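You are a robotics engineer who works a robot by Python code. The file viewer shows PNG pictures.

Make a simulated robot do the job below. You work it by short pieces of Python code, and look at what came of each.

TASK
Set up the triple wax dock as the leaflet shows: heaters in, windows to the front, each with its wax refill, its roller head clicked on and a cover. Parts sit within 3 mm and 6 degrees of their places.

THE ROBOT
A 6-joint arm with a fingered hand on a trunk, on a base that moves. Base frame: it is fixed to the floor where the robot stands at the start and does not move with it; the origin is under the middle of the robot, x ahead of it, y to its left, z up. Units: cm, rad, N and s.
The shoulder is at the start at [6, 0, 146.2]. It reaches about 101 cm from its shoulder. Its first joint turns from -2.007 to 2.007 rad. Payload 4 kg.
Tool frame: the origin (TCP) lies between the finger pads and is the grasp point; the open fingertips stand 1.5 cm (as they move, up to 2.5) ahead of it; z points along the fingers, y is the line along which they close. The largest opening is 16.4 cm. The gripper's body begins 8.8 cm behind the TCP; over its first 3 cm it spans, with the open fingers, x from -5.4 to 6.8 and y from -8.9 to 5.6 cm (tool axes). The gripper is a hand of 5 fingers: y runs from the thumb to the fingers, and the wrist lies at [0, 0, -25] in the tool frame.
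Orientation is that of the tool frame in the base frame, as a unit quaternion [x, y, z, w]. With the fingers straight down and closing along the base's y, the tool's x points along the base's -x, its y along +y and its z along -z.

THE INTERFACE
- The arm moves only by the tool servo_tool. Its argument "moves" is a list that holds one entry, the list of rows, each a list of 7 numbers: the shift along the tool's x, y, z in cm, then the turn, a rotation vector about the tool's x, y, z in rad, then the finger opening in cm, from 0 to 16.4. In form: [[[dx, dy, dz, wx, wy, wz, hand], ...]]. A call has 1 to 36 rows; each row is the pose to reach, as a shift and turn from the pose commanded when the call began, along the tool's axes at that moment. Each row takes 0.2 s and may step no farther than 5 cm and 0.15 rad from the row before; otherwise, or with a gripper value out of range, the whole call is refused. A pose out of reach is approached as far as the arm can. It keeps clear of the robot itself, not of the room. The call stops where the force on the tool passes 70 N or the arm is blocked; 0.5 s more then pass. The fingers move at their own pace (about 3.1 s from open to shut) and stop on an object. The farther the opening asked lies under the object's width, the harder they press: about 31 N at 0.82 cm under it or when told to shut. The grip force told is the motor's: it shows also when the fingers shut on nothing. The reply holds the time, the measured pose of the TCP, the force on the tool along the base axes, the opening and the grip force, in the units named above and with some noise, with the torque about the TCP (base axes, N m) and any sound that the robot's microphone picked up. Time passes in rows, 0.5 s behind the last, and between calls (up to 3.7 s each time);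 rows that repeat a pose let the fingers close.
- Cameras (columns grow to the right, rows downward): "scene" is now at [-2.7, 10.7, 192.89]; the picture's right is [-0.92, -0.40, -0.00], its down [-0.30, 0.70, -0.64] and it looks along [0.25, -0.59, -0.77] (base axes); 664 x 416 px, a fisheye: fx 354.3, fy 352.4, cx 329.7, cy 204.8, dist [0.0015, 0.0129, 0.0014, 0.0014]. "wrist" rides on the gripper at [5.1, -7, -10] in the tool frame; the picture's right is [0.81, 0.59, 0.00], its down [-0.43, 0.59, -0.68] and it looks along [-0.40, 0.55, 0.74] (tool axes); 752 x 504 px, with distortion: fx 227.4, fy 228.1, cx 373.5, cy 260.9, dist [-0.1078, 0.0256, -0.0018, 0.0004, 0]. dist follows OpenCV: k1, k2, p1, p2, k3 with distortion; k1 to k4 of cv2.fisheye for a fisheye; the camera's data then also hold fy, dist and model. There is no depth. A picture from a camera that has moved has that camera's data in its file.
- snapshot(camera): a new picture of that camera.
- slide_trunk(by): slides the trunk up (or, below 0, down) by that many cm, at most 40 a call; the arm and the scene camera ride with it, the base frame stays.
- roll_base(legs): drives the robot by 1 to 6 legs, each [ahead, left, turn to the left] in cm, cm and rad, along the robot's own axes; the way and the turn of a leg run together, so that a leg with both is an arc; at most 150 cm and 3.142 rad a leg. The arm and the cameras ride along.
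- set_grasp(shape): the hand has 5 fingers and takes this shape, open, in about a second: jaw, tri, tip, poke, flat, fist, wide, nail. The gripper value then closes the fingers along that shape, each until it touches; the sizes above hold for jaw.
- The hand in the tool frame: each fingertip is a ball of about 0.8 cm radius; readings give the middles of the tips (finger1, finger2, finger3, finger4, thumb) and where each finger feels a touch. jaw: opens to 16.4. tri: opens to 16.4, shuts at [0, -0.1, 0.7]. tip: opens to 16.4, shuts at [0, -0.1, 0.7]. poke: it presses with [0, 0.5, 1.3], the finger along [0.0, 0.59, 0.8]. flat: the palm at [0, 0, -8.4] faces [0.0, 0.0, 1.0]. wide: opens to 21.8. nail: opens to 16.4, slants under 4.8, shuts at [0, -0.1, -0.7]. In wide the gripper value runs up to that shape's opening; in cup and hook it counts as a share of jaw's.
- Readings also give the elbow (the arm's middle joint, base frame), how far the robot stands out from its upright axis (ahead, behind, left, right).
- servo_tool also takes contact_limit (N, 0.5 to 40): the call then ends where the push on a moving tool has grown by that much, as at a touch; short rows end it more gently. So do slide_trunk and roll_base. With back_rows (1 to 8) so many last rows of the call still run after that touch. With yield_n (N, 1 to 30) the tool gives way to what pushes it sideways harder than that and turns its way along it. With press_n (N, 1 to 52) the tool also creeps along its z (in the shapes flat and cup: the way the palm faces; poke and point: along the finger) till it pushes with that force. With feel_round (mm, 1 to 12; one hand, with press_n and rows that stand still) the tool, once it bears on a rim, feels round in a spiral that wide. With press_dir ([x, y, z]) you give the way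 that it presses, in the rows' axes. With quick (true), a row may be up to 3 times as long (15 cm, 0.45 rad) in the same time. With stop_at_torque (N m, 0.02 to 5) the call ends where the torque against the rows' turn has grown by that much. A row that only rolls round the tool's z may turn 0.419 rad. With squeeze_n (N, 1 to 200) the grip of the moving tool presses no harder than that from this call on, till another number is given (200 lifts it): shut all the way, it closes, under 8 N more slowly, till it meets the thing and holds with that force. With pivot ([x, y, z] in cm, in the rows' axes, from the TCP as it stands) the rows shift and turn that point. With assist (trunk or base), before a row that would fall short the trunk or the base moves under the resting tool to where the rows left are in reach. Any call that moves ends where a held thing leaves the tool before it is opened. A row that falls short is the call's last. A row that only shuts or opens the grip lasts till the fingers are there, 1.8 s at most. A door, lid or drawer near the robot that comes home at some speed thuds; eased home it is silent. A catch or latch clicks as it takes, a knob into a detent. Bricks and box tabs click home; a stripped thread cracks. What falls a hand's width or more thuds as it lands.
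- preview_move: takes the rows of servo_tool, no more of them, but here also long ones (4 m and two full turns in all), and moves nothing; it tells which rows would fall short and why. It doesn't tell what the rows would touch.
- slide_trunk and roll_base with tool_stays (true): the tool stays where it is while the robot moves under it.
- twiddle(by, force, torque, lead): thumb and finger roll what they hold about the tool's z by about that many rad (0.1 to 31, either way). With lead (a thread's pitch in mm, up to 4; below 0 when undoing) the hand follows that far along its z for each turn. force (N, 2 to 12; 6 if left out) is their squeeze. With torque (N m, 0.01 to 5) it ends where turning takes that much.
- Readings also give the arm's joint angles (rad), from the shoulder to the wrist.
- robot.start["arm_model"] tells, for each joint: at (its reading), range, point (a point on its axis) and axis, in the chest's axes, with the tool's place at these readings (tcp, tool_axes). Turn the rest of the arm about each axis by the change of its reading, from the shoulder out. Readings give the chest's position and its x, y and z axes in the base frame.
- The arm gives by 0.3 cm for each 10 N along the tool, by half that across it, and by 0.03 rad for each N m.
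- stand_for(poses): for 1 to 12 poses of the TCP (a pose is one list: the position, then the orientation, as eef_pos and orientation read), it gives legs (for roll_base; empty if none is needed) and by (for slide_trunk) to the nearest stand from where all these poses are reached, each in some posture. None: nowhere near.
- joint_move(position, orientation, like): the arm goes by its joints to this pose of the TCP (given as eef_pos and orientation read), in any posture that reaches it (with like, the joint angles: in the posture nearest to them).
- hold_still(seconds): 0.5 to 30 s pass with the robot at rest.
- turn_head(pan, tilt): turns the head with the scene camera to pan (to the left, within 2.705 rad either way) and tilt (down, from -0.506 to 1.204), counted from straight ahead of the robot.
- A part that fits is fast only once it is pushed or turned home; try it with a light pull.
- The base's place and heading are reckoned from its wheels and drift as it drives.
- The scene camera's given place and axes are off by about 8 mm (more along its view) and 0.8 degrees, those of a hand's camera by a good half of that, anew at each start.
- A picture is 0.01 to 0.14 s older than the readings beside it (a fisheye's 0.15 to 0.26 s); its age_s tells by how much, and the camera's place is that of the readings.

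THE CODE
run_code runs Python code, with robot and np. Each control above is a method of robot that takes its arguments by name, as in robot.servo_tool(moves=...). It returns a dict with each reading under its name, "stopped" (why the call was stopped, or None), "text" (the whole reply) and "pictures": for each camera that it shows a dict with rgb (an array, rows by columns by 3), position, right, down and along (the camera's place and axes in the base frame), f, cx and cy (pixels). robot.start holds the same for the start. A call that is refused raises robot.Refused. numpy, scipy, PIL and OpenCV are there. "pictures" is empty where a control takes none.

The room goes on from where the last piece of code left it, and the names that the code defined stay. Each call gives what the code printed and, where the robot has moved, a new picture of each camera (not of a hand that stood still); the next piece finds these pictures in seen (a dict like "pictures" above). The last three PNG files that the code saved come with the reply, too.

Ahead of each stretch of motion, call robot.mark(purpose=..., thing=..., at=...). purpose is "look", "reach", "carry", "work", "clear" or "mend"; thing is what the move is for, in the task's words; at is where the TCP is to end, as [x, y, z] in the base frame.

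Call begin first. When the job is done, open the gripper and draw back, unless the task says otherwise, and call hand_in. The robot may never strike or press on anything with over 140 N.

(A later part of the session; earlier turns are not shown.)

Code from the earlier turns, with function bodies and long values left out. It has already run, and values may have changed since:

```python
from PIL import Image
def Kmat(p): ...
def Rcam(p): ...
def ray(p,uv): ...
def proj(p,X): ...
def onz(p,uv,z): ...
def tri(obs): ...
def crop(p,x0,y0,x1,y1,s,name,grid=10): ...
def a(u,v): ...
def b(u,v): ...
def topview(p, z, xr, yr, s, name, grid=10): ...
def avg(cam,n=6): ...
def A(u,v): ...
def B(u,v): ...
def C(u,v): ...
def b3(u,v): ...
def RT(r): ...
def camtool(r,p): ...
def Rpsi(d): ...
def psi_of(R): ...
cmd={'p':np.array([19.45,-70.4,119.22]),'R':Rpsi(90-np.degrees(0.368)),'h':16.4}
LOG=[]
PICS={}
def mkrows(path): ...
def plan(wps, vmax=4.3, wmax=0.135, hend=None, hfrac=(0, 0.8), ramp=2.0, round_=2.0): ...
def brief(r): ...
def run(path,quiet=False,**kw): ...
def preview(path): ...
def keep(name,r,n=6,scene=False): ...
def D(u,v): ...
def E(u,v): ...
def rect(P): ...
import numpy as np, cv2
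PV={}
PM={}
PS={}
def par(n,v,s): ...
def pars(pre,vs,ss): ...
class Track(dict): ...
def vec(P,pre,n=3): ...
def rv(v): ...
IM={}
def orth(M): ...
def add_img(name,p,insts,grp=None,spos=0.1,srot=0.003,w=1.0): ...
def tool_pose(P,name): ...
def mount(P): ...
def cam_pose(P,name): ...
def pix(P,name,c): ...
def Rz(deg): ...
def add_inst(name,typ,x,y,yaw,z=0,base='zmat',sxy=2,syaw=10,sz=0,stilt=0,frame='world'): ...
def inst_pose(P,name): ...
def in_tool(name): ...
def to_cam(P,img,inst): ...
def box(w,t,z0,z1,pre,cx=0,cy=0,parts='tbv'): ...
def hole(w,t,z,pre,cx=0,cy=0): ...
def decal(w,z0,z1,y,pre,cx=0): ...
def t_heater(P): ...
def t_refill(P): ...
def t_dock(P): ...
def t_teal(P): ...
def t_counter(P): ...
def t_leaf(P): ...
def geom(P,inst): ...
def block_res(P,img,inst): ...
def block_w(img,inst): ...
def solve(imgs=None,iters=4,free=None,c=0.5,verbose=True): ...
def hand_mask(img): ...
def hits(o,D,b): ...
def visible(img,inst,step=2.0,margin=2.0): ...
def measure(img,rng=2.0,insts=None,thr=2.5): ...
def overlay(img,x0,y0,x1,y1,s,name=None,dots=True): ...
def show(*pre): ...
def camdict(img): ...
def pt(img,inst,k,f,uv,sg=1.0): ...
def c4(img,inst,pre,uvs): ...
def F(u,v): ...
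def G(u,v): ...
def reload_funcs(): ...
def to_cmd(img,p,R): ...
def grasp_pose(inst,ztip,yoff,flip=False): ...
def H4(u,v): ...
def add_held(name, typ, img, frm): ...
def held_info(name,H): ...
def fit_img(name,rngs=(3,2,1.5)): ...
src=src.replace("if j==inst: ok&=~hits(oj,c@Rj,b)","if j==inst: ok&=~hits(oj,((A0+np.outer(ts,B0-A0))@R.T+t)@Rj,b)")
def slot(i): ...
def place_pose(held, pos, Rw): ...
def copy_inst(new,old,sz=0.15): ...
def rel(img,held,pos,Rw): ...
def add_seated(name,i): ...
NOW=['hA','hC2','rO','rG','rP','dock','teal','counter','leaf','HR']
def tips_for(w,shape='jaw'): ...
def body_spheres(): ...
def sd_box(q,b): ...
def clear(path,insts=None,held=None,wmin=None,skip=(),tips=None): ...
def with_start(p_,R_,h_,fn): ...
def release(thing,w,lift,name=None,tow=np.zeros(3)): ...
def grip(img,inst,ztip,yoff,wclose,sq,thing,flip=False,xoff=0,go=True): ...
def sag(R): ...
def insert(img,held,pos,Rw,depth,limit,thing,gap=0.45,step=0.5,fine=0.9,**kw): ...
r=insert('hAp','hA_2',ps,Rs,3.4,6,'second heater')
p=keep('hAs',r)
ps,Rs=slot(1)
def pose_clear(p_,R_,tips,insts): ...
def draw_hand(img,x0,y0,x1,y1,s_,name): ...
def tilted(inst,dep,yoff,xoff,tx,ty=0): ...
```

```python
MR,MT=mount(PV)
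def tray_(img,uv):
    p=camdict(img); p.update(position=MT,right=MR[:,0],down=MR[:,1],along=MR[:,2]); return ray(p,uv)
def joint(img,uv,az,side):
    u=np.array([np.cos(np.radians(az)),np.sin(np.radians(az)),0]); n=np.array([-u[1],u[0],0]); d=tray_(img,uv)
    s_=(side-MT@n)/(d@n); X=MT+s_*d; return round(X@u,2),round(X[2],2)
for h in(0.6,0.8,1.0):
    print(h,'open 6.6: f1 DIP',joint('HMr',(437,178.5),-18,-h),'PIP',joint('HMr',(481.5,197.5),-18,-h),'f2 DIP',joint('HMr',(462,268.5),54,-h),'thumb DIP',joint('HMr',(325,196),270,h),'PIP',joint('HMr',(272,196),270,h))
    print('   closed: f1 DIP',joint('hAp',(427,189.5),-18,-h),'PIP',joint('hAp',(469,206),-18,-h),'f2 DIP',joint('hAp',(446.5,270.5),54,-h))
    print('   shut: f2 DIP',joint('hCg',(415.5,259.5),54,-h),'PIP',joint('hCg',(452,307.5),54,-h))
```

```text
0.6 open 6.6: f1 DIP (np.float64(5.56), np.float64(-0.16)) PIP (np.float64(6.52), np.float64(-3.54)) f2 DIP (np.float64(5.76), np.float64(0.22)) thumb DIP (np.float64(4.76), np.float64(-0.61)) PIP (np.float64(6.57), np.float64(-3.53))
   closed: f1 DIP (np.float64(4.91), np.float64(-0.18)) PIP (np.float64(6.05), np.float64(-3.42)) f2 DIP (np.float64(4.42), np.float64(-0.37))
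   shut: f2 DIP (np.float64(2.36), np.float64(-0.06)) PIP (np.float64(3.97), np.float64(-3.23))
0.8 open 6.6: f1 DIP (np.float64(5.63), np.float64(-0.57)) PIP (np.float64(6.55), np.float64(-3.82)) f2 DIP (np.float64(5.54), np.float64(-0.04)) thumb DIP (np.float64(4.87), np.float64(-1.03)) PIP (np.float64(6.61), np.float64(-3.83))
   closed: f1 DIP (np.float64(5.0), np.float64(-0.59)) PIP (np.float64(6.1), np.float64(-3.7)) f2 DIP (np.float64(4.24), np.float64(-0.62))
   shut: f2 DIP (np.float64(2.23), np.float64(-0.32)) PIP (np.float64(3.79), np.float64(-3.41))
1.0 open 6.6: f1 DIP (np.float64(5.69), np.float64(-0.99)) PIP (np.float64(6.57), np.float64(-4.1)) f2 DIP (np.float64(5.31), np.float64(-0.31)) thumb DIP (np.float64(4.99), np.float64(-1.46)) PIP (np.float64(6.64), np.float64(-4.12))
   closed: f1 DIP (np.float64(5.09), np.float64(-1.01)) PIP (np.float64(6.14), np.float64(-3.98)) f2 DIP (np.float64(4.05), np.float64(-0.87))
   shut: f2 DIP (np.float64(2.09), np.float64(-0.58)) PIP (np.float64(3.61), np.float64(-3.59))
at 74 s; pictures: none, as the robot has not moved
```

```python
i0=src.index('def finger_chain'); i1=src.index('def hand_spheres')
src=src[:i0]+r'''def finger_chain(tip):
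    tip=np.array(tip,float); r=np.hypot(*tip[:2]); u=np.r_[tip[:2]/r,0]; th=u[1]<-0.9
    if th: dip=u*np.interp(r,[0.5,4.6,9],[1.5,5.5,8.9])+[0,0,tip[2]-1.8]
    else: dip=u*np.interp(r,[0.5,2.5,4.6,9,11.7],[2.0,4.2,6.05,9.4,10.8])+[0,0,tip[2]-np.interp(r,[4.6,9],[1.1,1.8])]
    pip=u*np.interp(r,[0.8,3.3,4.1,4.6,9,11.7],[3.8,6.1,6.55,6.85,7.7,8.4])+[0,0,np.interp(r,[0.8,4.1,9,11.7],[-3.4,-3.8,-4.7,-5.3])]
    base=u*4.6+[0,0,-9.8]; e=0.12 if th else 0
    S=[]
    for A,B,ra,rb in((tip,dip,0.85+e,0.87+e),(dip,pip,0.85+e,1.0+e),(pip,base,1.05+e,1.1)):
        S+=[np.r_[A+(B-A)*f,ra+(rb-ra)*f] for f in np.linspace(0,1,6)]
    return np.array(S)
'''+src[i1:]
reload_funcs(); draw_hand('HMr',190,150,570,420,3,'a.png')
def gp2(inst,dep,dpsi,ox,oy,H=None):
    R,t=inst_pose(PV,inst); Rt=Rpsi(PV[inst+'.3']+dpsi)
    return t+[0,0,(H or PV['hH'])-dep+0.6]+R[:,0]*ox+R[:,1]*oy,Rt
for w in(7.0,7.4,7.8):
  for ox in(0,-0.3,-0.6):
    pg,Rg=gp2('hC2',1.8,-90,ox,0); print(w,ox,pose_clear(pg,Rg,tips_for(w),['hC2','rO']))
```

```text
7.0 0 {'hC2': np.float64(0.43), 'rO': np.float64(0.2)}
7.0 -0.3 {'hC2': np.float64(0.25), 'rO': np.float64(0.43)}
7.0 -0.6 {'hC2': np.float64(0.13), 'rO': np.float64(0.33)}
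7.4 0 {'hC2': np.float64(0.63), 'rO': np.float64(0.21)}
7.4 -0.3 {'hC2': np.float64(0.44), 'rO': np.float64(0.41)}
7.4 -0.6 {'hC2': np.float64(0.29), 'rO': np.float64(0.29)}
7.8 0 {'hC2': np.float64(0.82), 'rO': np.float64(0.23)}
7.8 -0.3 {'hC2': np.float64(0.63), 'rO': np.float64(0.41)}
7.8 -0.6 {'hC2': np.float64(0.47), 'rO': np.float64(0.26)}
at 74 s; pictures: a.png
```

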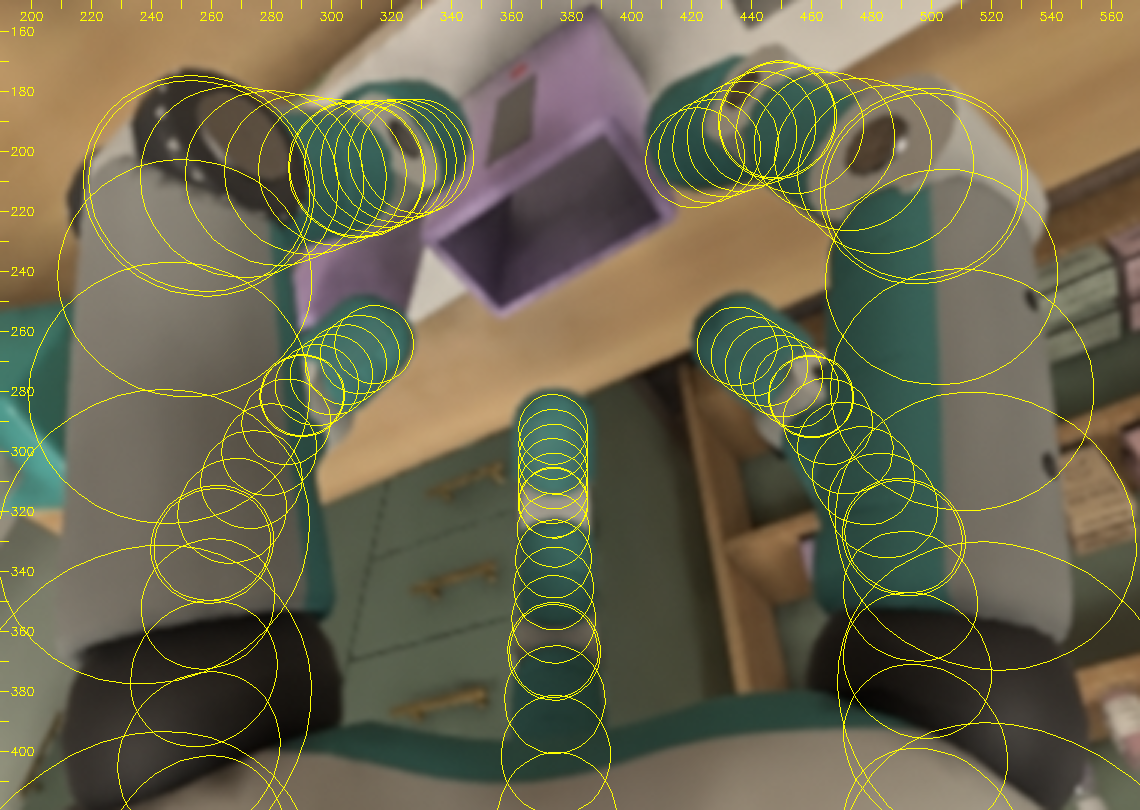

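```python
pg,Rg=gp2('hC2',1.8,-90,-0.2,0); p0=cmd['p'].copy()
path=plan([(p0+[-7,-2.5,2.5],Rpsi(-18)),(pg+[6,2.5,8.5],Rpsi(-23)),(pg+[0,0,6.5],Rg)],vmax=4.3,hend=7.6)
clear(path)
if preview(path):
    robot.mark(purpose='reach',thing='third heater',at=(pg+[0,0,6.5]).tolist())
    r=run(path); p=keep('hC2h',r); add_img('hC2h',p,NOW); fit_img('hC2h',(4,2.5,1.5)); show('hC2.','rO')
    overlay('hC2h',200,20,640,400,3,'a.png')
    for ox in(0,-0.2,-0.4):
        pg,Rg=gp2('hC2',1.8,-90,ox,0); print(ox,pose_clear(pg,Rg,r['fingertips'],['hC2','rO']))
```

```text
clearance {'HM': (1.88, 0, 0), 'rO': (2.39, 14, 0), 'HR': (2.43, 0, 3), 'rG': (3.69, 6, 4)}
15 rows: every row is in reach
fingertips at the last pose, as now bent (base frame): [[48.5, -65.1, 102.8], [51.9, -68.3, 102.7], [50.1, -72.7, 102.7], [45.3, -72.2, 102.7], [44.3, -67.5, 102.9]]
{'stopped': None, 'time': 78.2, 'eef_pos': [48.13, -69.16, 103.37], 'force': [-0.4, 1.0, -0.1], 'wrist_torque': [0.01, 0.0, -0.02], 'width': 7.5, 'finger_force': 0.0}
 psi -24.08 zaxis [-0.025  0.01  -1.   ]  cmd [ 48.118 -69.302 102.407] psi -24.07 j [0.799, 0.705, 0.0, 2.005, -0.044, 0.45, -0.705]
  fingertips: [[4.35, -1.37, 0.68], [2.73, 3.72, 0.68], [-2.58, 3.65, 0.83], [-4.37, -1.41, 0.81], [0.05, -4.51, 0.79]]
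  joints allow a turn about the tool's z of: [3.665, -2.269]
hC2h cam in tool (reading) [ 5.294 -6.97  -9.882]  (cmd) [  5.444  -6.746 -11.023]
hC2.0=48.256(0.05) hC2.1=-69.456(0.05) hC2.2=-0.022(0.03) hC2.3=66.202(0.31) hC2.4=-0.139(0.14) hC2.5=-0.333(0.14)
rO.0=52.152(0.04) rO.1=-65.008(0.04) rO.3=79.991(0.24)
0 {'hC2': np.float64(0.62), 'rO': np.float64(0.24)}
-0.2 {'hC2': np.float64(0.48), 'rO': np.float64(0.43)}
-0.4 {'hC2': np.float64(0.36), 'rO': np.float64(0.37)}
at 78 s; pictures: scene, wrist, a.png
```

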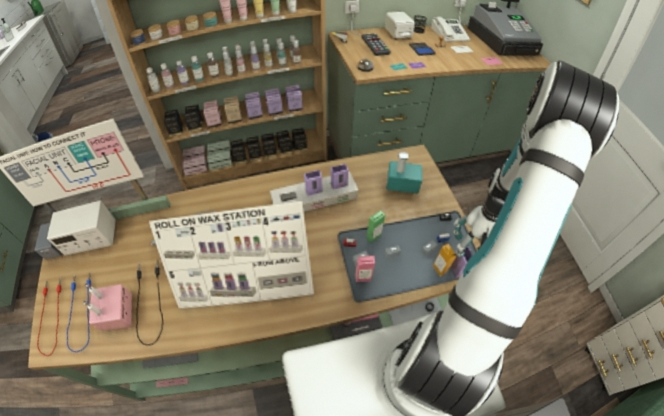

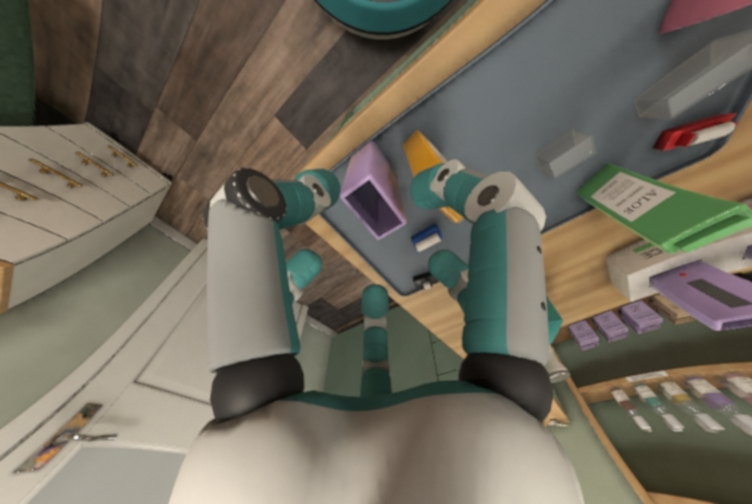

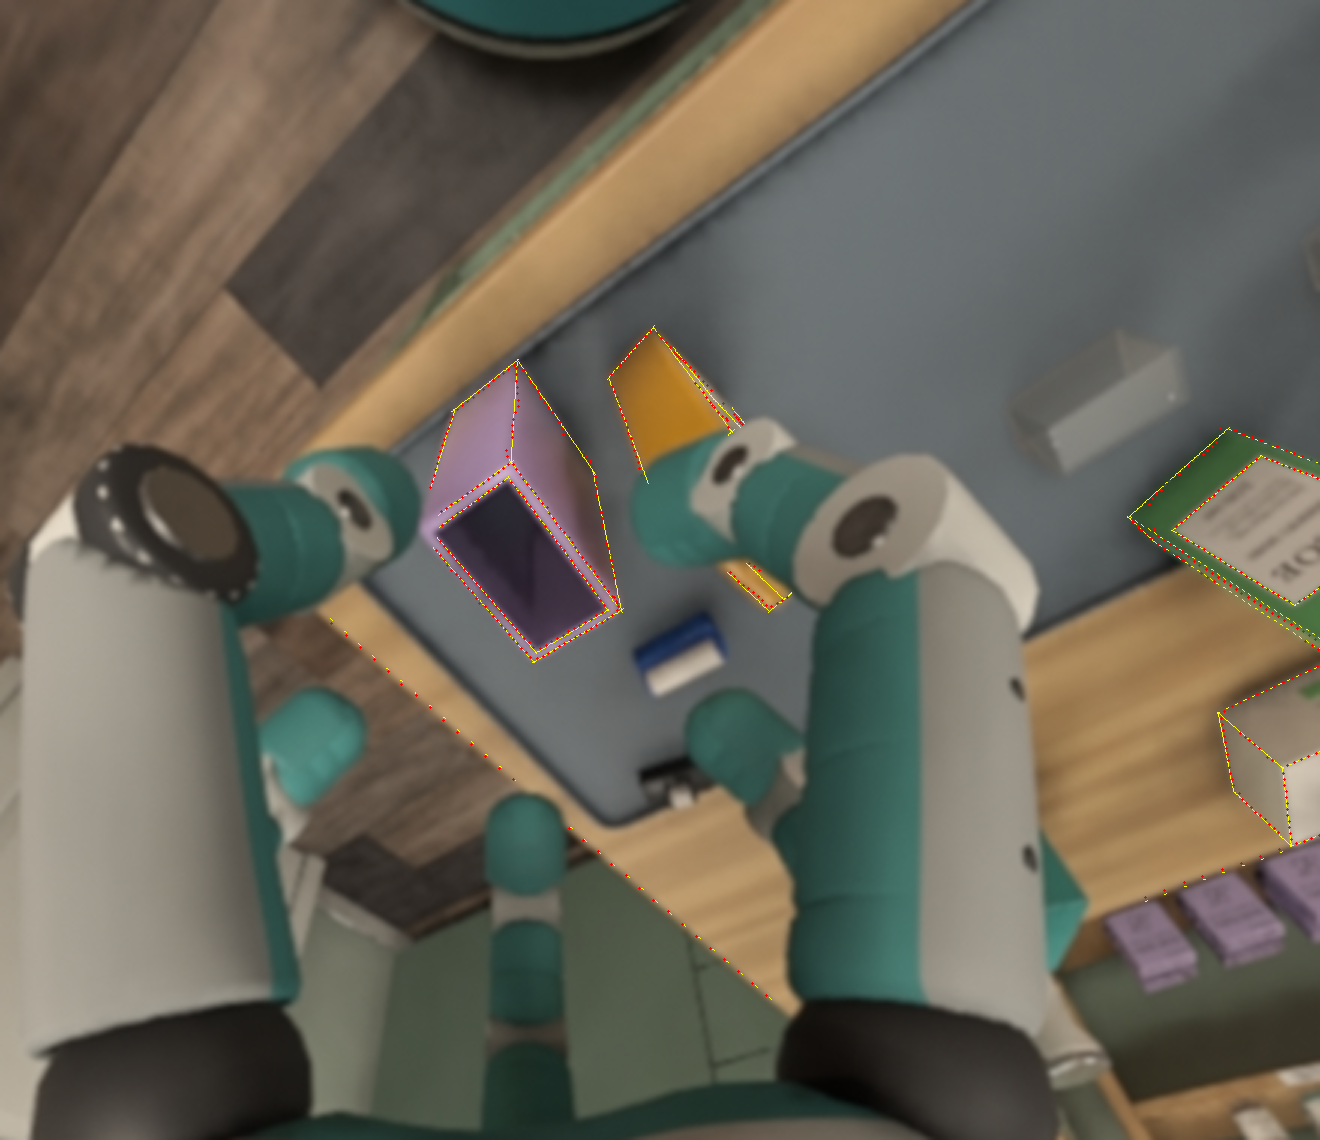

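```python
def run(path,quiet=False,**kw):
    r=robot.servo_tool(moves=[mkrows(path)],**kw)
    R,t=RT(r)
    if r['stopped'] or kw.get('press_n') or kw.get('yield_n') or 'out of reach' in r['text']:
        k=int(np.argmin([np.linalg.norm(q[0]-t) for q in path]))
        cmd['p']=t; cmd['R']=R if kw.get('yield_n') else path[k][1]; cmd['h']=path[k][2]
    else:
        cmd['p'],cmd['R'],cmd['h']=path[-1]
    LOG.append((r,dict(cmd)))
    if not quiet: brief(r)
    return r
def resync(img,rot=False):
    R,t=tool_pose(PV,img); cmd['p']=t.copy()
    if rot: cmd['R']=R
    IM[img]['p']['cmd']=dict(cmd)
resync('hC2h',True)
def grip2(img,pg,Rg,wclose,sq,thing,go=True,**kw):
    pc,Rc=to_cmd(img,pg,Rg); dz=cmd['p'][2]-pc[2]
    path=plan([(pc+[0,0,min(4.5,dz*0.65)],Rc),(pc,Rc)],vmax=2.0)
    clear([(q[0]+pg-pc,q[1],q[2]) for q in path]); path+=[(pc,Rc,cmd['h']),(pc,Rc,wclose)]
    if not preview(path) or not go: return None
    robot.mark(purpose='reach',thing=thing,at=pg.tolist())
    return run(path,squeeze_n=sq,**kw)
pg,Rg=gp2('hC2',1.8,-90,-0.17,0)
r=grip2('hC2h',pg,Rg,3.0,7,'third heater'); p=keep('hC2g',r)
NOW.remove('hC2')
add_img('hC2g',p,NOW); add_held('hC_1','heater','hC2g','hC2'); IM['hC2g']['insts'].append('hC_1')
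held_info('hC_1',PV['hH'])
fit_img('hC2g',(6,4,2,1.5)); held_info('hC_1',PV['hH'])
overlay('hC2g',230,60,600,380,3,'a.png');
```

```text
clearance {'rO': (0.45, 5, 0), 'hC2': (0.61, 5, 1)}
8 rows: every row is in reach
fingertips at the last pose, as now bent (base frame): [[48.5, -65.0, 95.2], [52.5, -68.5, 95.2], [50.4, -73.3, 95.2], [45.0, -72.8, 95.2], [43.8, -67.6, 95.2]]
{'stopped': None, 'time': 81.0, 'eef_pos': [47.99, -69.43, 95.88], 'force': [-0.1, -0.4, 0.5], 'wrist_torque': [0.0, -0.03, 0.02], 'width': 4.37, 'finger_force': 7.0}
 psi -23.51 zaxis [ 0.  0. -1.]  cmd [ 48.101 -69.387  95.885] psi -23.80 j [0.813, 0.888, 0.0, 1.943, -0.005, 0.307, -0.763]
  mean force: [0.39, 0.14, 0.36]
  fingertips: [[2.34, -0.66, 0.62], [2.19, 2.64, 0.73], [-2.14, 2.62, 0.72], [-2.18, -0.74, 0.57], [-0.06, -2.97, 0.64]]
  touch: [[1.65, -0.67, 0.62], [1.64, 2.65, 0.74], [-1.58, 2.73, 0.69], [-1.63, -0.67, 0.58], [-0.05, -2.41, 0.65]]
  joints allow a turn about the tool's z of: [3.665, -2.269]
hC2g cam in tool (reading) [  5.273  -7.005 -10.11 ]  (cmd) [  5.154  -7.115 -10.105]
hC_1 bottom [0.04  0.271 9.628] top [ 0.04   0.271 -1.145] yaw 89.83 tilt x 0.00 y 0.00 sd [0, 0, 0, 0, 0, 0]
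hC_1 bottom [-0.022  0.388  9.701] top [-0.001  0.329 -1.059] yaw 88.90 tilt x -0.11 y -0.32 sd [np.float64(0.04), np.float64(0.05), np.float64(0.06), np.float64(0.29), np.float64(0.16), np.float64(0.14)]
at 81 s; pictures: scene, wrist, a.png
```

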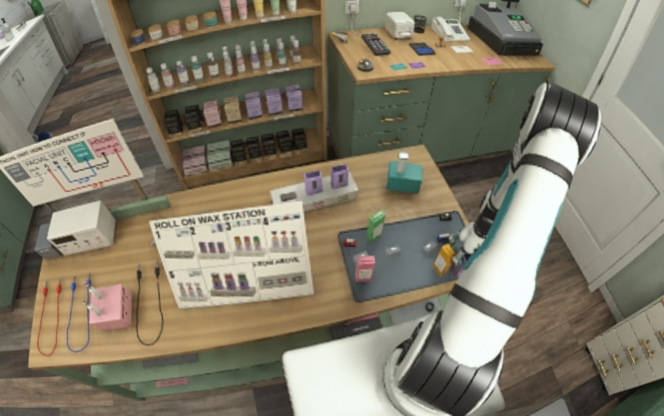

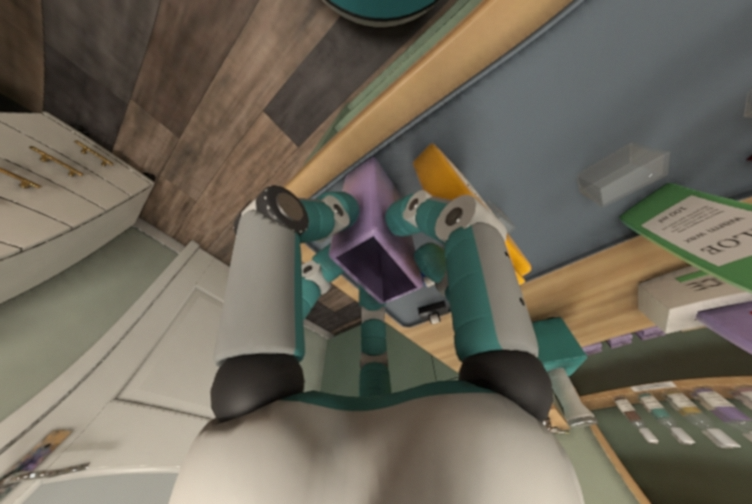

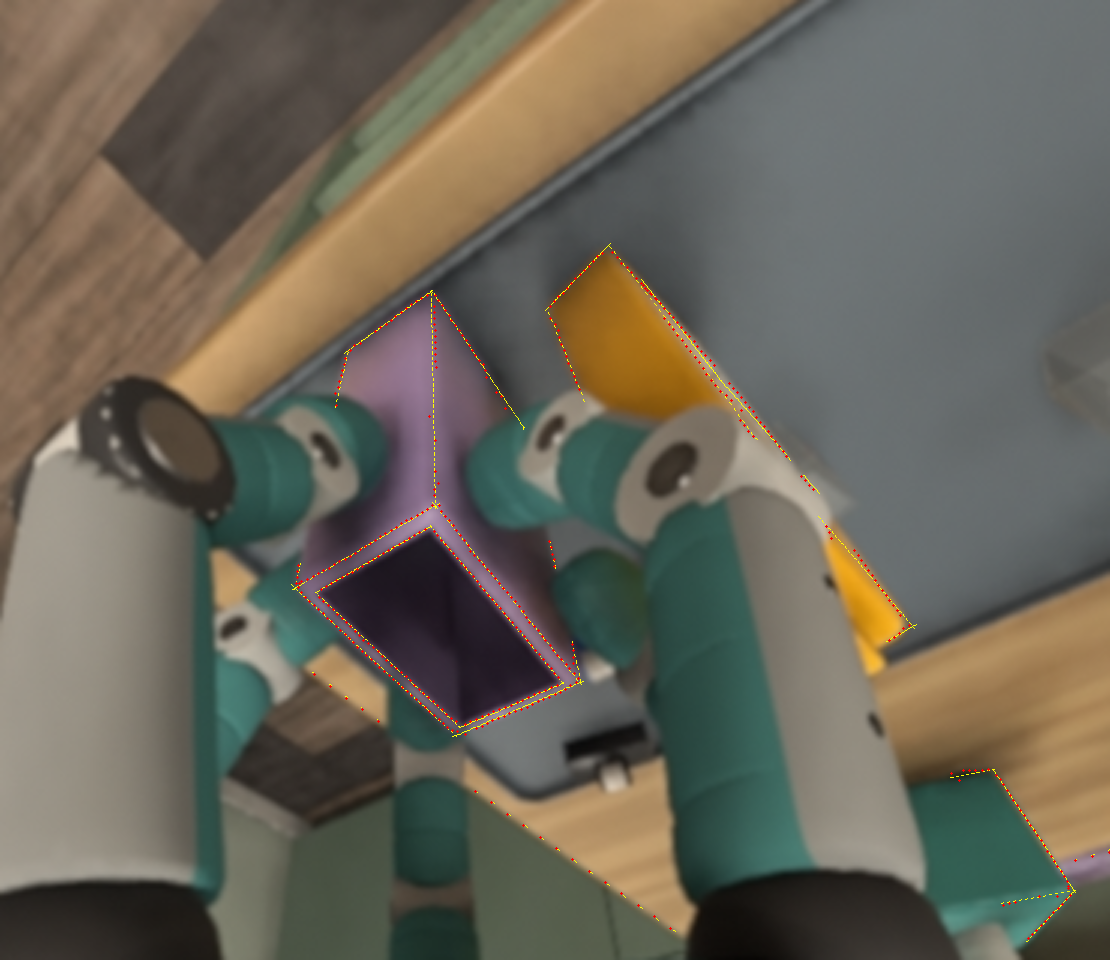

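```python
ps,Rs=slot(0); ph,Rh=place_pose('hC_1',ps+[0,0,1.7],Rs); pc,Rc=to_cmd('hC2g',ph,Rh); Rc=sag(Rc); print(ph,psi_of(Rh))
p0=cmd['p'].copy()
path=[(p0,cmd['R'],3.0)]+plan([(p0+[-0.1,-0.3,11],cmd['R']),(p0+[3,1,15.5],Rpsi(-30)),(np.array([82,-52,111]),Rpsi(-75)),(pc+[-4,-0.3,6],Rpsi(-101)),(pc,Rc)],vmax=4.2)
clear(path,held='hC_1',tips=PICS['hC2g']['r']['fingertips'])
if preview(path):
    robot.mark(purpose='carry',thing='third heater',at=ph.tolist())
    r=run(path,squeeze_n=9); p=keep('hCp',r)
    copy_inst('hC_2','hC_1',0.08); add_img('hCp',p,NOW+['hC_2'])
    fit_img('hCp',(4,3,2,1.5,1.5)); held_info('hC_2',PV['hH']); ps,Rs=slot(0); rel('hCp','hC_2',ps,Rs)
    overlay('hCp',200,20,640,340,3,'a.png')
```

```text
[101.277 -40.117 101.946] -106.51177101467663
clearance {'tray': (-0.17, 0), 'rO': (0.17, 0, 0), 'HM': (1.27, 19, 7), 'dock': (1.62, 21, 5), 'rG': (2.42, 12, 6)}
22 rows: every row is in reach
fingertips at the last pose, as now bent (base frame): [[103.7, -40.2, 101.4], [102.6, -43.3, 101.3], [98.4, -42.2, 101.2], [99.3, -38.9, 101.4], [102.1, -37.3, 101.4]]
{'stopped': None, 'time': 86.6, 'eef_pos': [101.38, -40.24, 102.09], 'force': [-0.6, 0.2, -2.1], 'wrist_torque': [0.03, -0.06, 0.0], 'width': 4.25, 'finger_force': 8.9}
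 psi -106.55 zaxis [ 0.01   0.003 -1.   ]  cmd [101.321 -40.135 101.88 ] psi -106.66 j [-0.175, 1.299, 0.0, 0.815, 0.005, 1.014, 1.665]
  fingertips: [[2.23, -0.69, 0.54], [2.08, 2.49, 0.65], [-2.13, 2.47, 0.6], [-2.06, -0.75, 0.46], [0.05, -2.78, 0.59]]
  touch: [[1.72, -0.81, 0.62], [1.62, 2.5, 0.74], [-1.69, 2.5, 0.58], [-1.49, -0.82, 0.53], [0.03, -2.3, 0.6]]
  joints allow a turn about the tool's z of: [1.222, -4.538]
hCp cam in tool (reading) [ 5.226 -6.931 -9.914]  (cmd) [  5.323  -6.854 -10.116]
hC_2 bottom [-0.084  0.414  9.672] top [ 0.026  0.403 -1.09 ] yaw 89.13 tilt x -0.58 y -0.07 sd [np.float64(0.04), np.float64(0.04), np.float64(0.05), np.float64(0.29), np.float64(0.16), np.float64(0.14)]
held underside vs target: offset [0.196 0.222 1.813] turn deg [-0.21   0.093  0.178]
at 87 s; pictures: scene, wrist, a.png
```

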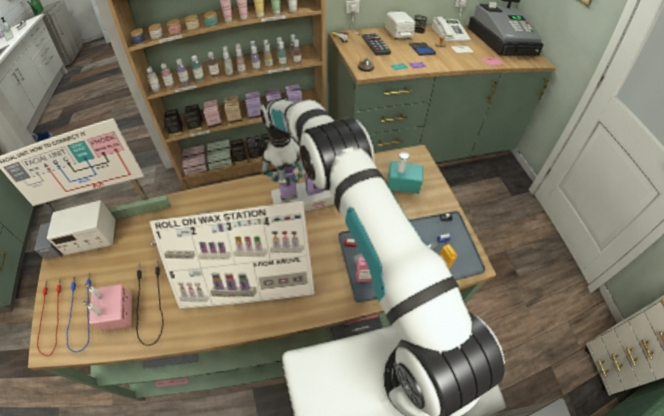

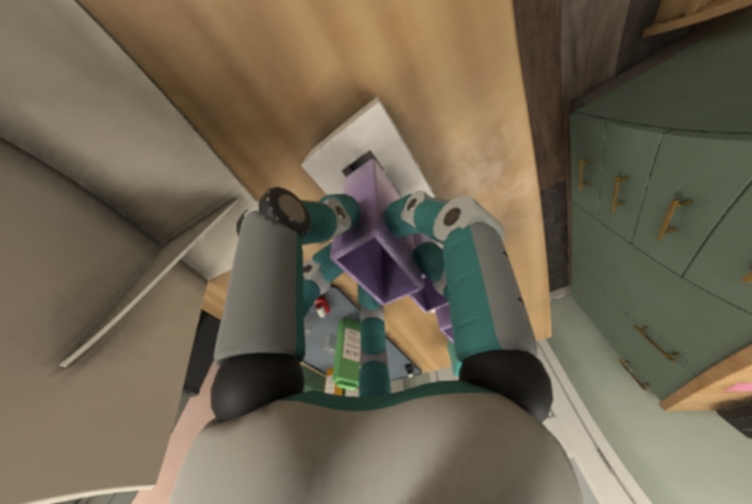

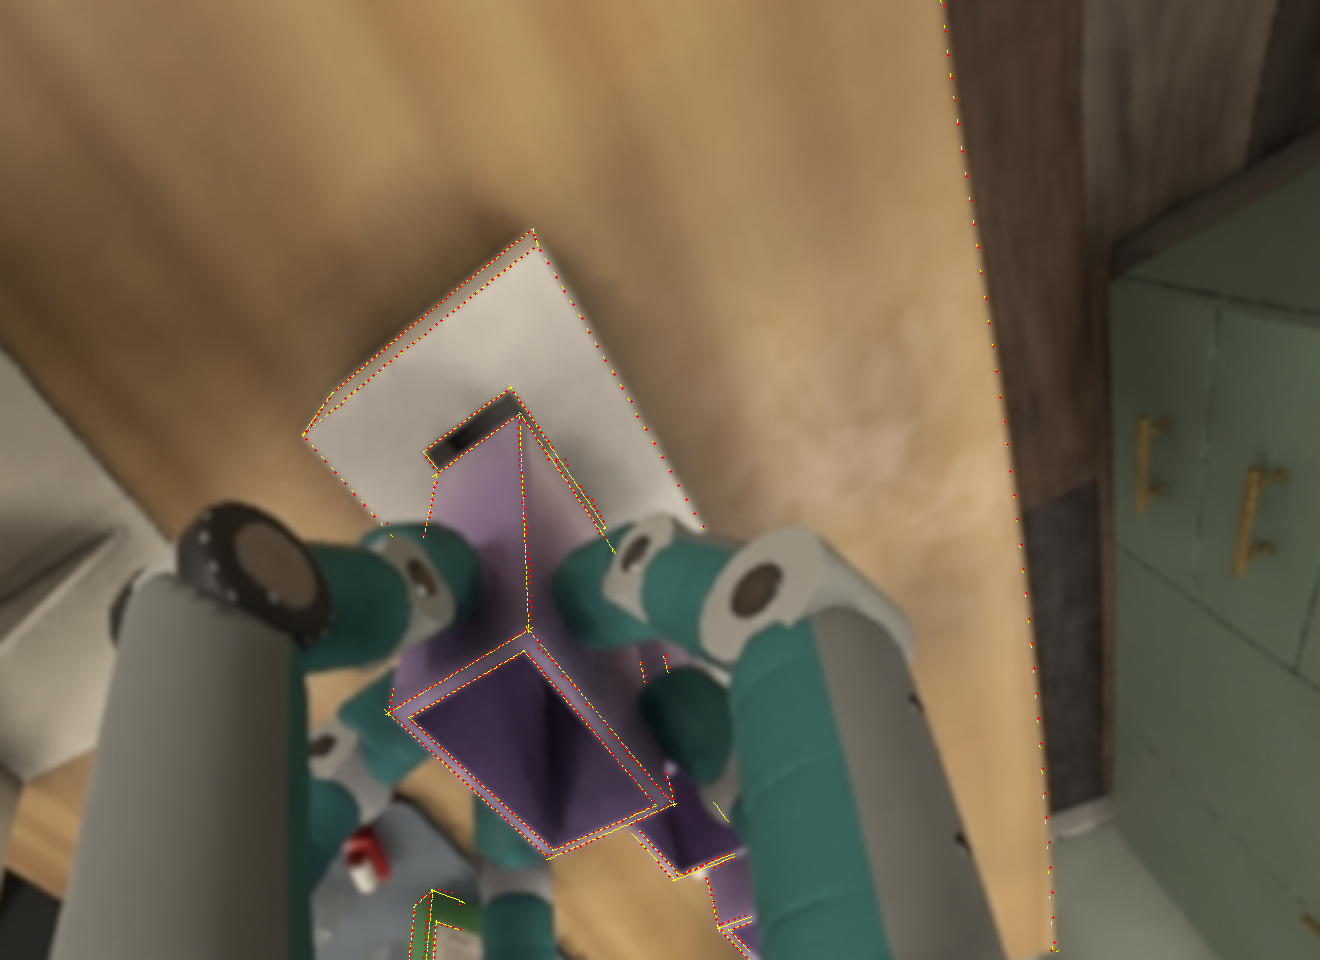

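```python
ps,Rs=slot(0)
r=insert('hCp','hC_2',ps,Rs,3.4,5,'third heater'); p=keep('hCs',r)
copy_inst('hC_3','hC_2'); add_img('hCs',p,NOW+['hC_3']); IM['hCs']['tight']={('dock','hC_3')}
fit_img('hCs'); held_info('hC_3',PV['hH']); ps,Rs=slot(0); rel('hCs','hC_3',ps,Rs);
```

```text
11 rows: every row is in reach
fingertips at the last pose, as now bent (base frame): [[103.4, -39.8, 96.3], [102.4, -42.9, 96.2], [98.3, -41.7, 96.2], [99.3, -38.6, 96.3], [101.9, -37.3, 96.3]]
{'stopped': "stopped in row 11: the force on the tool changed by as much as was asked; the commanded pose now lies on the row's line, as far along as the tool got", 'time': 89.5, 'eef_pos': [101.09, -39.97, 97.6], 'force': [1.9, -0.3, 0.1], 'wrist_torque': [0.02, -0.03, 0.03], 'width': 4.27, 'finger_force': 9.0}
 psi -107.02 zaxis [ 0.016 -0.004 -1.   ]  cmd [101.09 -39.97  97.6 ] psi -106.84 j [-0.182, 1.382, 0.0, 0.778, 0.0, 0.963, 1.682]
  fingertips: [[2.23, -0.69, 0.54], [2.08, 2.49, 0.65], [-2.13, 2.47, 0.6], [-2.05, -0.73, 0.51], [0.05, -2.78, 0.59]]
  touch: [[1.67, -0.76, 0.63], [1.57, 2.48, 0.73], [-1.61, 2.55, 0.68], [-1.48, -0.71, 0.58], [0.05, -2.31, 0.53]]
  joints allow a turn about the tool's z of: [1.222, -4.538]
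  stopped in row 11: the force on the tool changed by as much as was asked; the commanded pose now lies on the row's line, as far along as the tool got
 sunk by 2.61
hCs cam in tool (reading) [ 5.311 -7.092 -9.883]  (cmd) [ 5.323 -7.104 -9.868]
hC_3 bottom [-0.067  0.484  9.671] top [ 0.008  0.431 -1.097] yaw 89.23 tilt x -0.40 y -0.28 sd [np.float64(0.08), np.float64(0.11), np.float64(0.06), np.float64(0.34), np.float64(0.35), np.float64(0.41)]
held underside vs target: offset [ 0.054 -0.073 -2.704] turn deg [ 0.329 -0.39  -0.226]
at 90 s; pictures: scene, wrist
```

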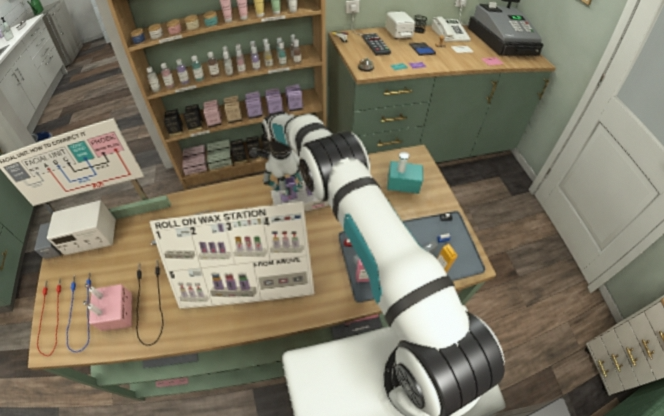

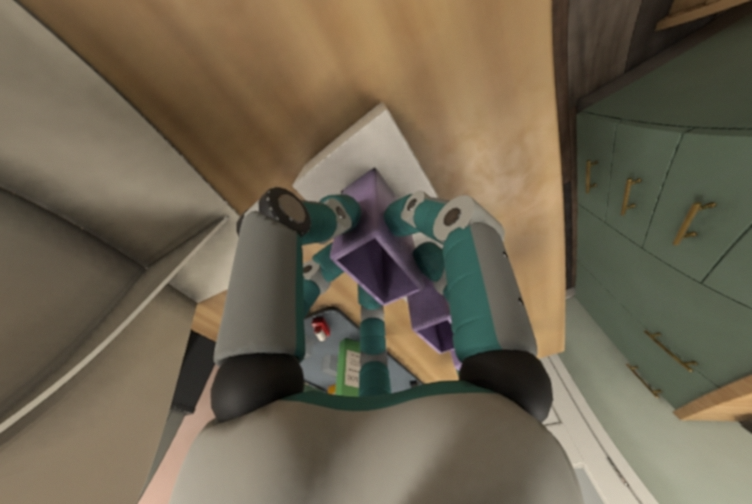

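```python
release('third heater',7.0,4.5,'HLr')
add_seated('HL',0); NOW.append('HL'); add_img('HLr',PICS['HLr'],NOW); IM['HLr']['tight']={('dock','HL'),('HL','dock')}
fit_img('HLr'); show('HL.','HM.','HR.','sd','dock','hH','hw','ht')
def pp(img,inst,X):
    R,t=to_cam(PV,img,inst); return pix(PV,img,np.atleast_2d(X)@R.T+t)
def inner(img,inst,x0,y0,x1,y1,name):
    im=IM[img]['p']['rgb'].astype(float); im=np.clip(255*(im/110)**0.9,0,255).astype(np.uint8); c=crop(im,x0,y0,x1,y1,12,None)
    for z in(0.5,1.5,2.5,3.5):
        for sx,sy_ in((1,-1),(1,1),(-1,1)):
            uv=pp(img,inst,[sx*PV['hw']/2,sy_*PV['ht']/2,z])[0]; q=tuple(((uv-[x0,y0]+.5)*12).astype(int).tolist()); cv2.circle(c,q,2,(255,255,0),-1); cv2.putText(c,str(z),(q[0]+5,q[1]),0,0.4,(255,255,0),1)
    Image.fromarray(c).save(name)
inner('hC2h','hC2',335,135,415,245,'a.png'); inner('hCh','hC',340,120,420,220,'b.png')
S2=avg('scene',8); crop(S2,150,195,320,310,8,'c.png');
```

```text
{'stopped': None, 'time': 92.0, 'eef_pos': [101.06, -39.96, 102.0], 'force': [1.5, -0.1, -0.1], 'wrist_torque': [-0.02, 0.03, 0.01], 'width': 6.98, 'finger_force': 0.0}
 psi -107.02 zaxis [ 0.016 -0.004 -1.   ]  cmd [101.09 -39.97 102.1 ] psi -106.84 j [-0.18, 1.279, 0.0, 0.855, 0.0, 0.986, 1.681]
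  fingertips: [[4.1, -1.31, 0.7], [2.55, 3.51, 0.58], [-2.54, 3.47, 0.74], [-4.17, -1.28, 0.78], [-0.02, -4.22, 0.67]]
  joints allow a turn about the tool's z of: [1.222, -4.538]
HLr cam in tool (reading) [ 5.17  -6.975 -9.945]  (cmd) [ 5.148 -6.989 -9.831]
HL.0=0.012(0.04) HL.1=-0.020(0.03) HL.2=-0.000(0.01) HL.3=-0.552(0.33) HL.4=-0.023(0.17) HL.5=-0.024(0.17)
HM.0=-0.078(0.03) HM.1=-0.004(0.03) HM.2=0.001(0.01) HM.3=-0.204(0.26) HM.4=0.100(0.15) HM.5=-0.015(0.14)
HR.0=-0.048(0.02) HR.1=0.015(0.03) HR.2=0.001(0.01) HR.3=0.620(0.23) HR.4=-0.010(0.14) HR.5=0.124(0.11)
sdepth=2.681(0.02)
dock.0=98.463(0.04) dock.1=-48.982(0.04) dock.3=-17.599(0.06)
hH=10.771(0.02)
hw=4.679(0.01) hww=1.428(0.01) hw0=5.223(0.02) hw1=9.568(0.02)
ht=2.482(0.01)
at 92 s; pictures: scene, wrist, a.png, b.png, c.png
```

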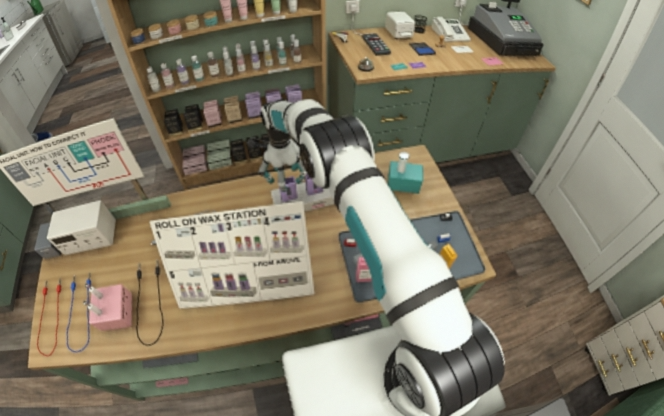

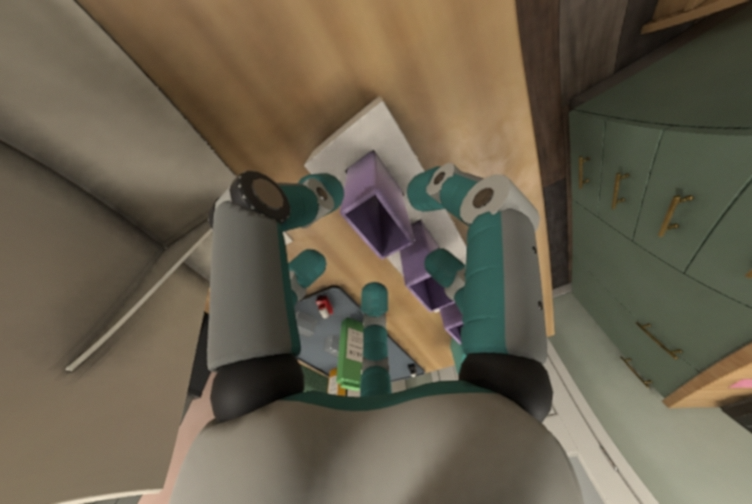

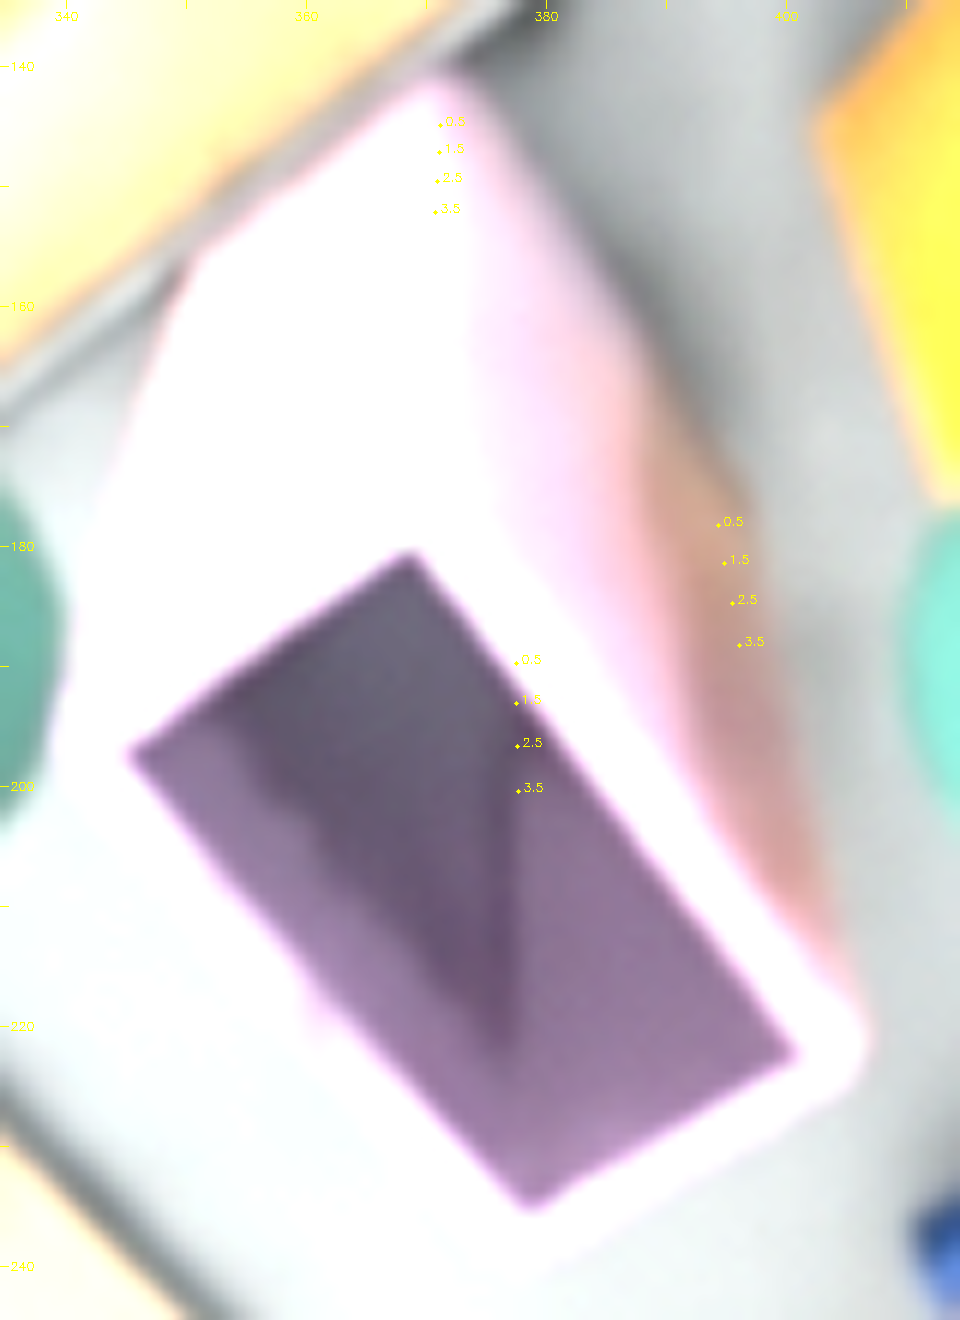

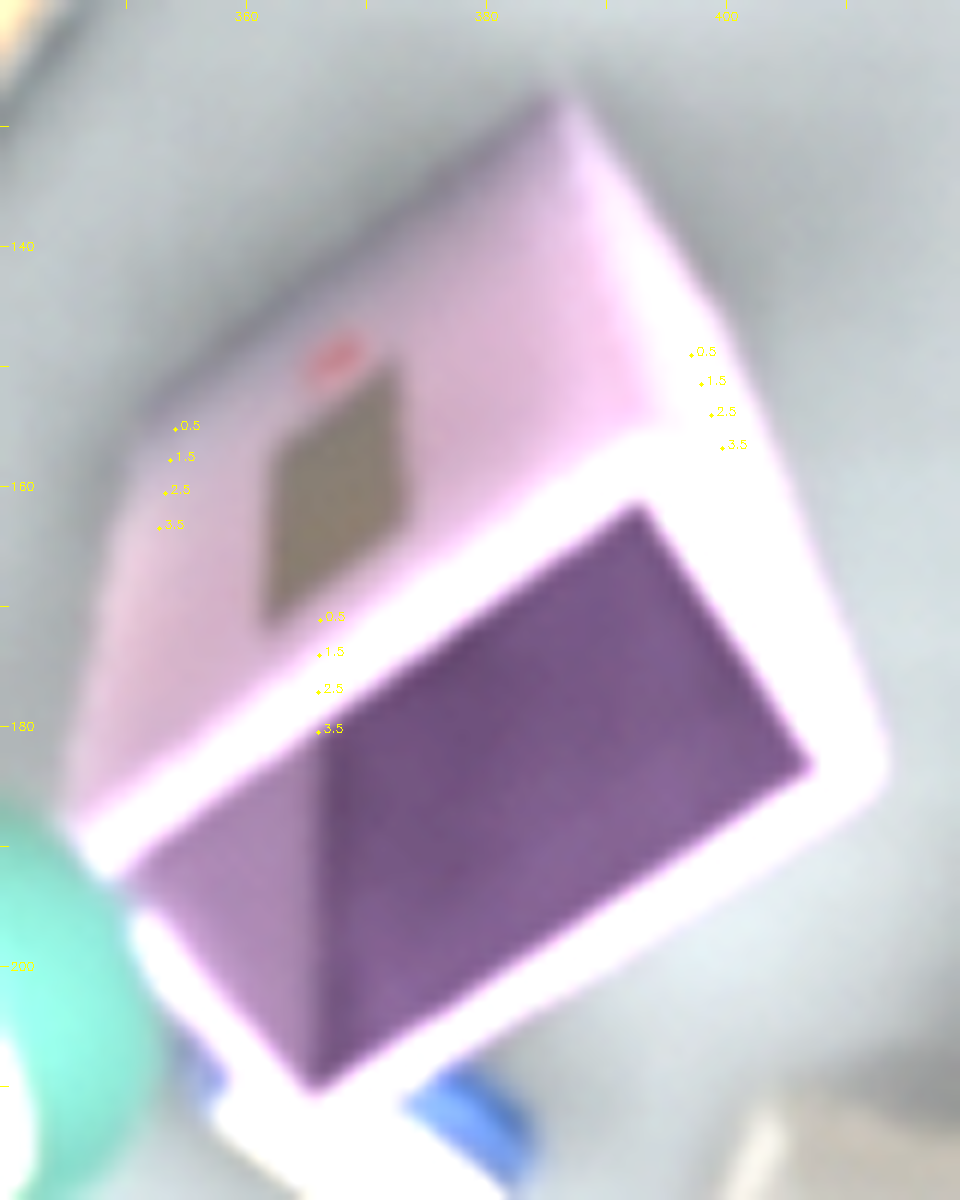

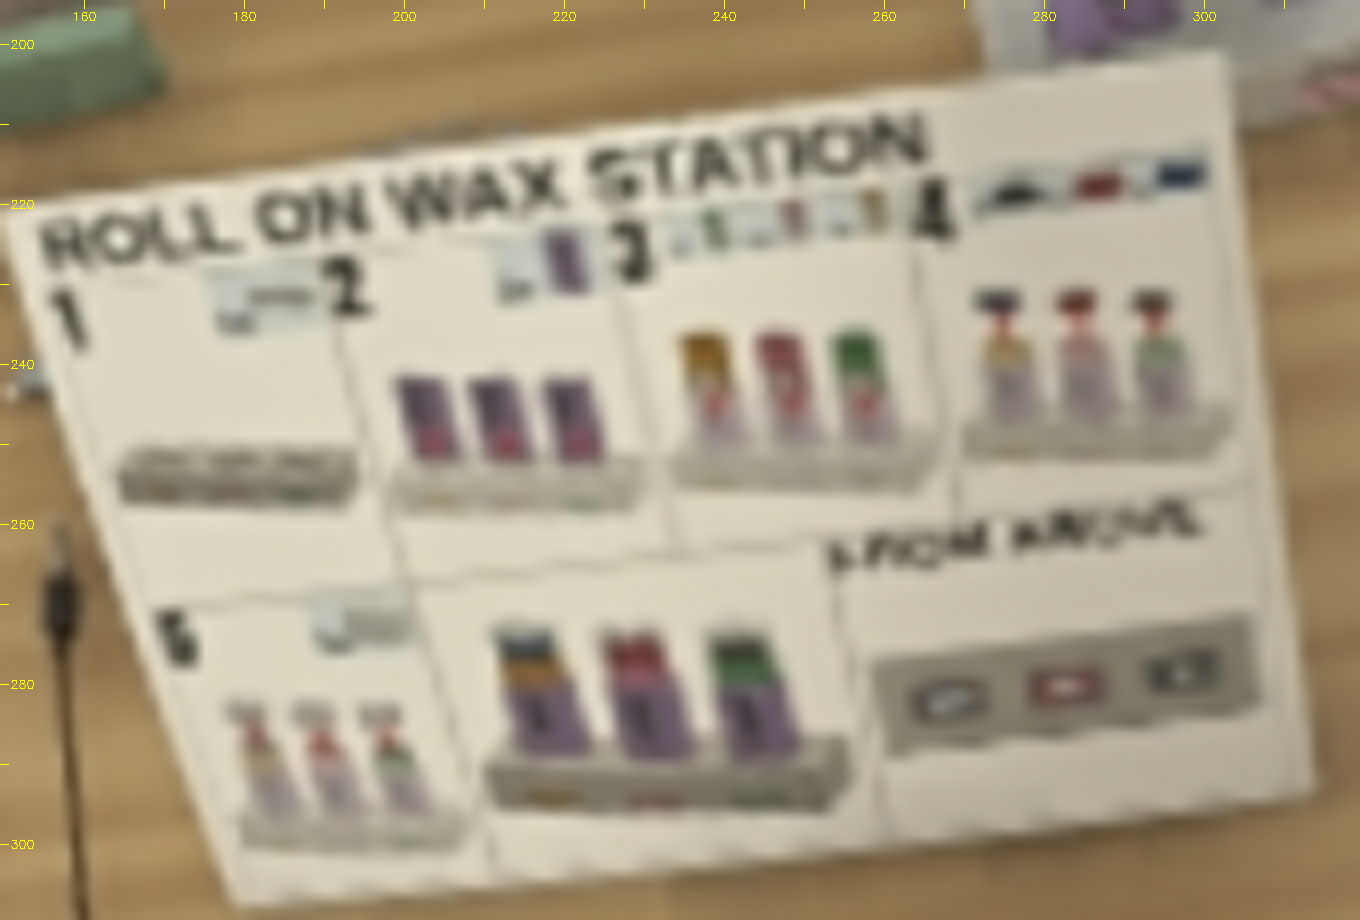

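```python
resync('HLr')
pg,Rg=gp2('rO',1.3,-180,0,0,PV['rH']); p0=cmd['p'].copy(); print(pg,psi_of(Rg))
path=plan([(p0+[-6,-4.5,2.5],Rpsi(-106)),(np.array([80,-53,105.5]),Rpsi(-104)),(pg+[5,2.2,8],Rpsi(-101)),(pg+[0,0,6],Rg)],vmax=4.5,hend=6.4)
clear(path)
if preview(path):
    robot.mark(purpose='reach',thing='orange wax refill',at=(pg+[0,0,6]).tolist())
    r=run(path); p=keep('rOh',r); add_img('rOh',p,NOW); fit_img('rOh',(4,2.5,1.5)); show('rO.','rW','rT','rH','n','rho')
    overlay('rOh',200,20,640,400,3,'a.png')
```

```text
[ 52.138 -65.     97.487] -99.99117618705662
clearance {'HL': (2.23, 0, 1), 'HM': (2.9, 1, 1), 'rO': (3.59, 13, 0)}
14 rows: every row is in reach
fingertips at the last pose, as now bent (base frame): [[56.3, -64.3, 102.8], [54.0, -68.8, 102.9], [49.0, -67.9, 102.8], [48.3, -62.9, 102.8], [52.8, -60.7, 102.8]]
{'stopped': None, 'time': 95.9, 'eef_pos': [51.93, -64.9, 103.43], 'force': [-0.3, -0.2, -0.8], 'wrist_torque': [0.0, 0.0, 0.02], 'width': 6.55, 'finger_force': 0.0}
 psi -100.21 zaxis [-0.002  0.002 -1.   ]  cmd [ 52.138 -65.    103.487] psi -99.99 j [0.689, 0.665, 0.0, 2.089, -0.003, 0.389, 0.695]
  fingertips: [[3.81, -1.18, 0.66], [2.44, 3.21, 0.55], [-2.42, 3.28, 0.68], [-3.88, -1.34, 0.72], [-0.1, -4.16, 0.58]]
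  joints allow a turn about the tool's z of: [2.269, -3.665]
rOh cam in tool (reading) [  5.194  -7.105 -10.058]  (cmd) [  5.021  -7.129 -10.003]
rO.0=52.126(0.04) rO.1=-64.995(0.03) rO.3=80.072(0.19)
rW=4.558(0.01)
rT=2.424(0.01)
rH=11.874(0.02)
nW=3.453(0.02) nT=1.214(0.02) nH=0.773(0.01)
rho_heater=0.226(0.01) rho_refill=0.212(0.02) rho_dock=-0.008(0.03) rho_teal=0.096(0.07) rho_counter=1.407(0.10)
at 96 s; pictures: scene, wrist, a.png
```

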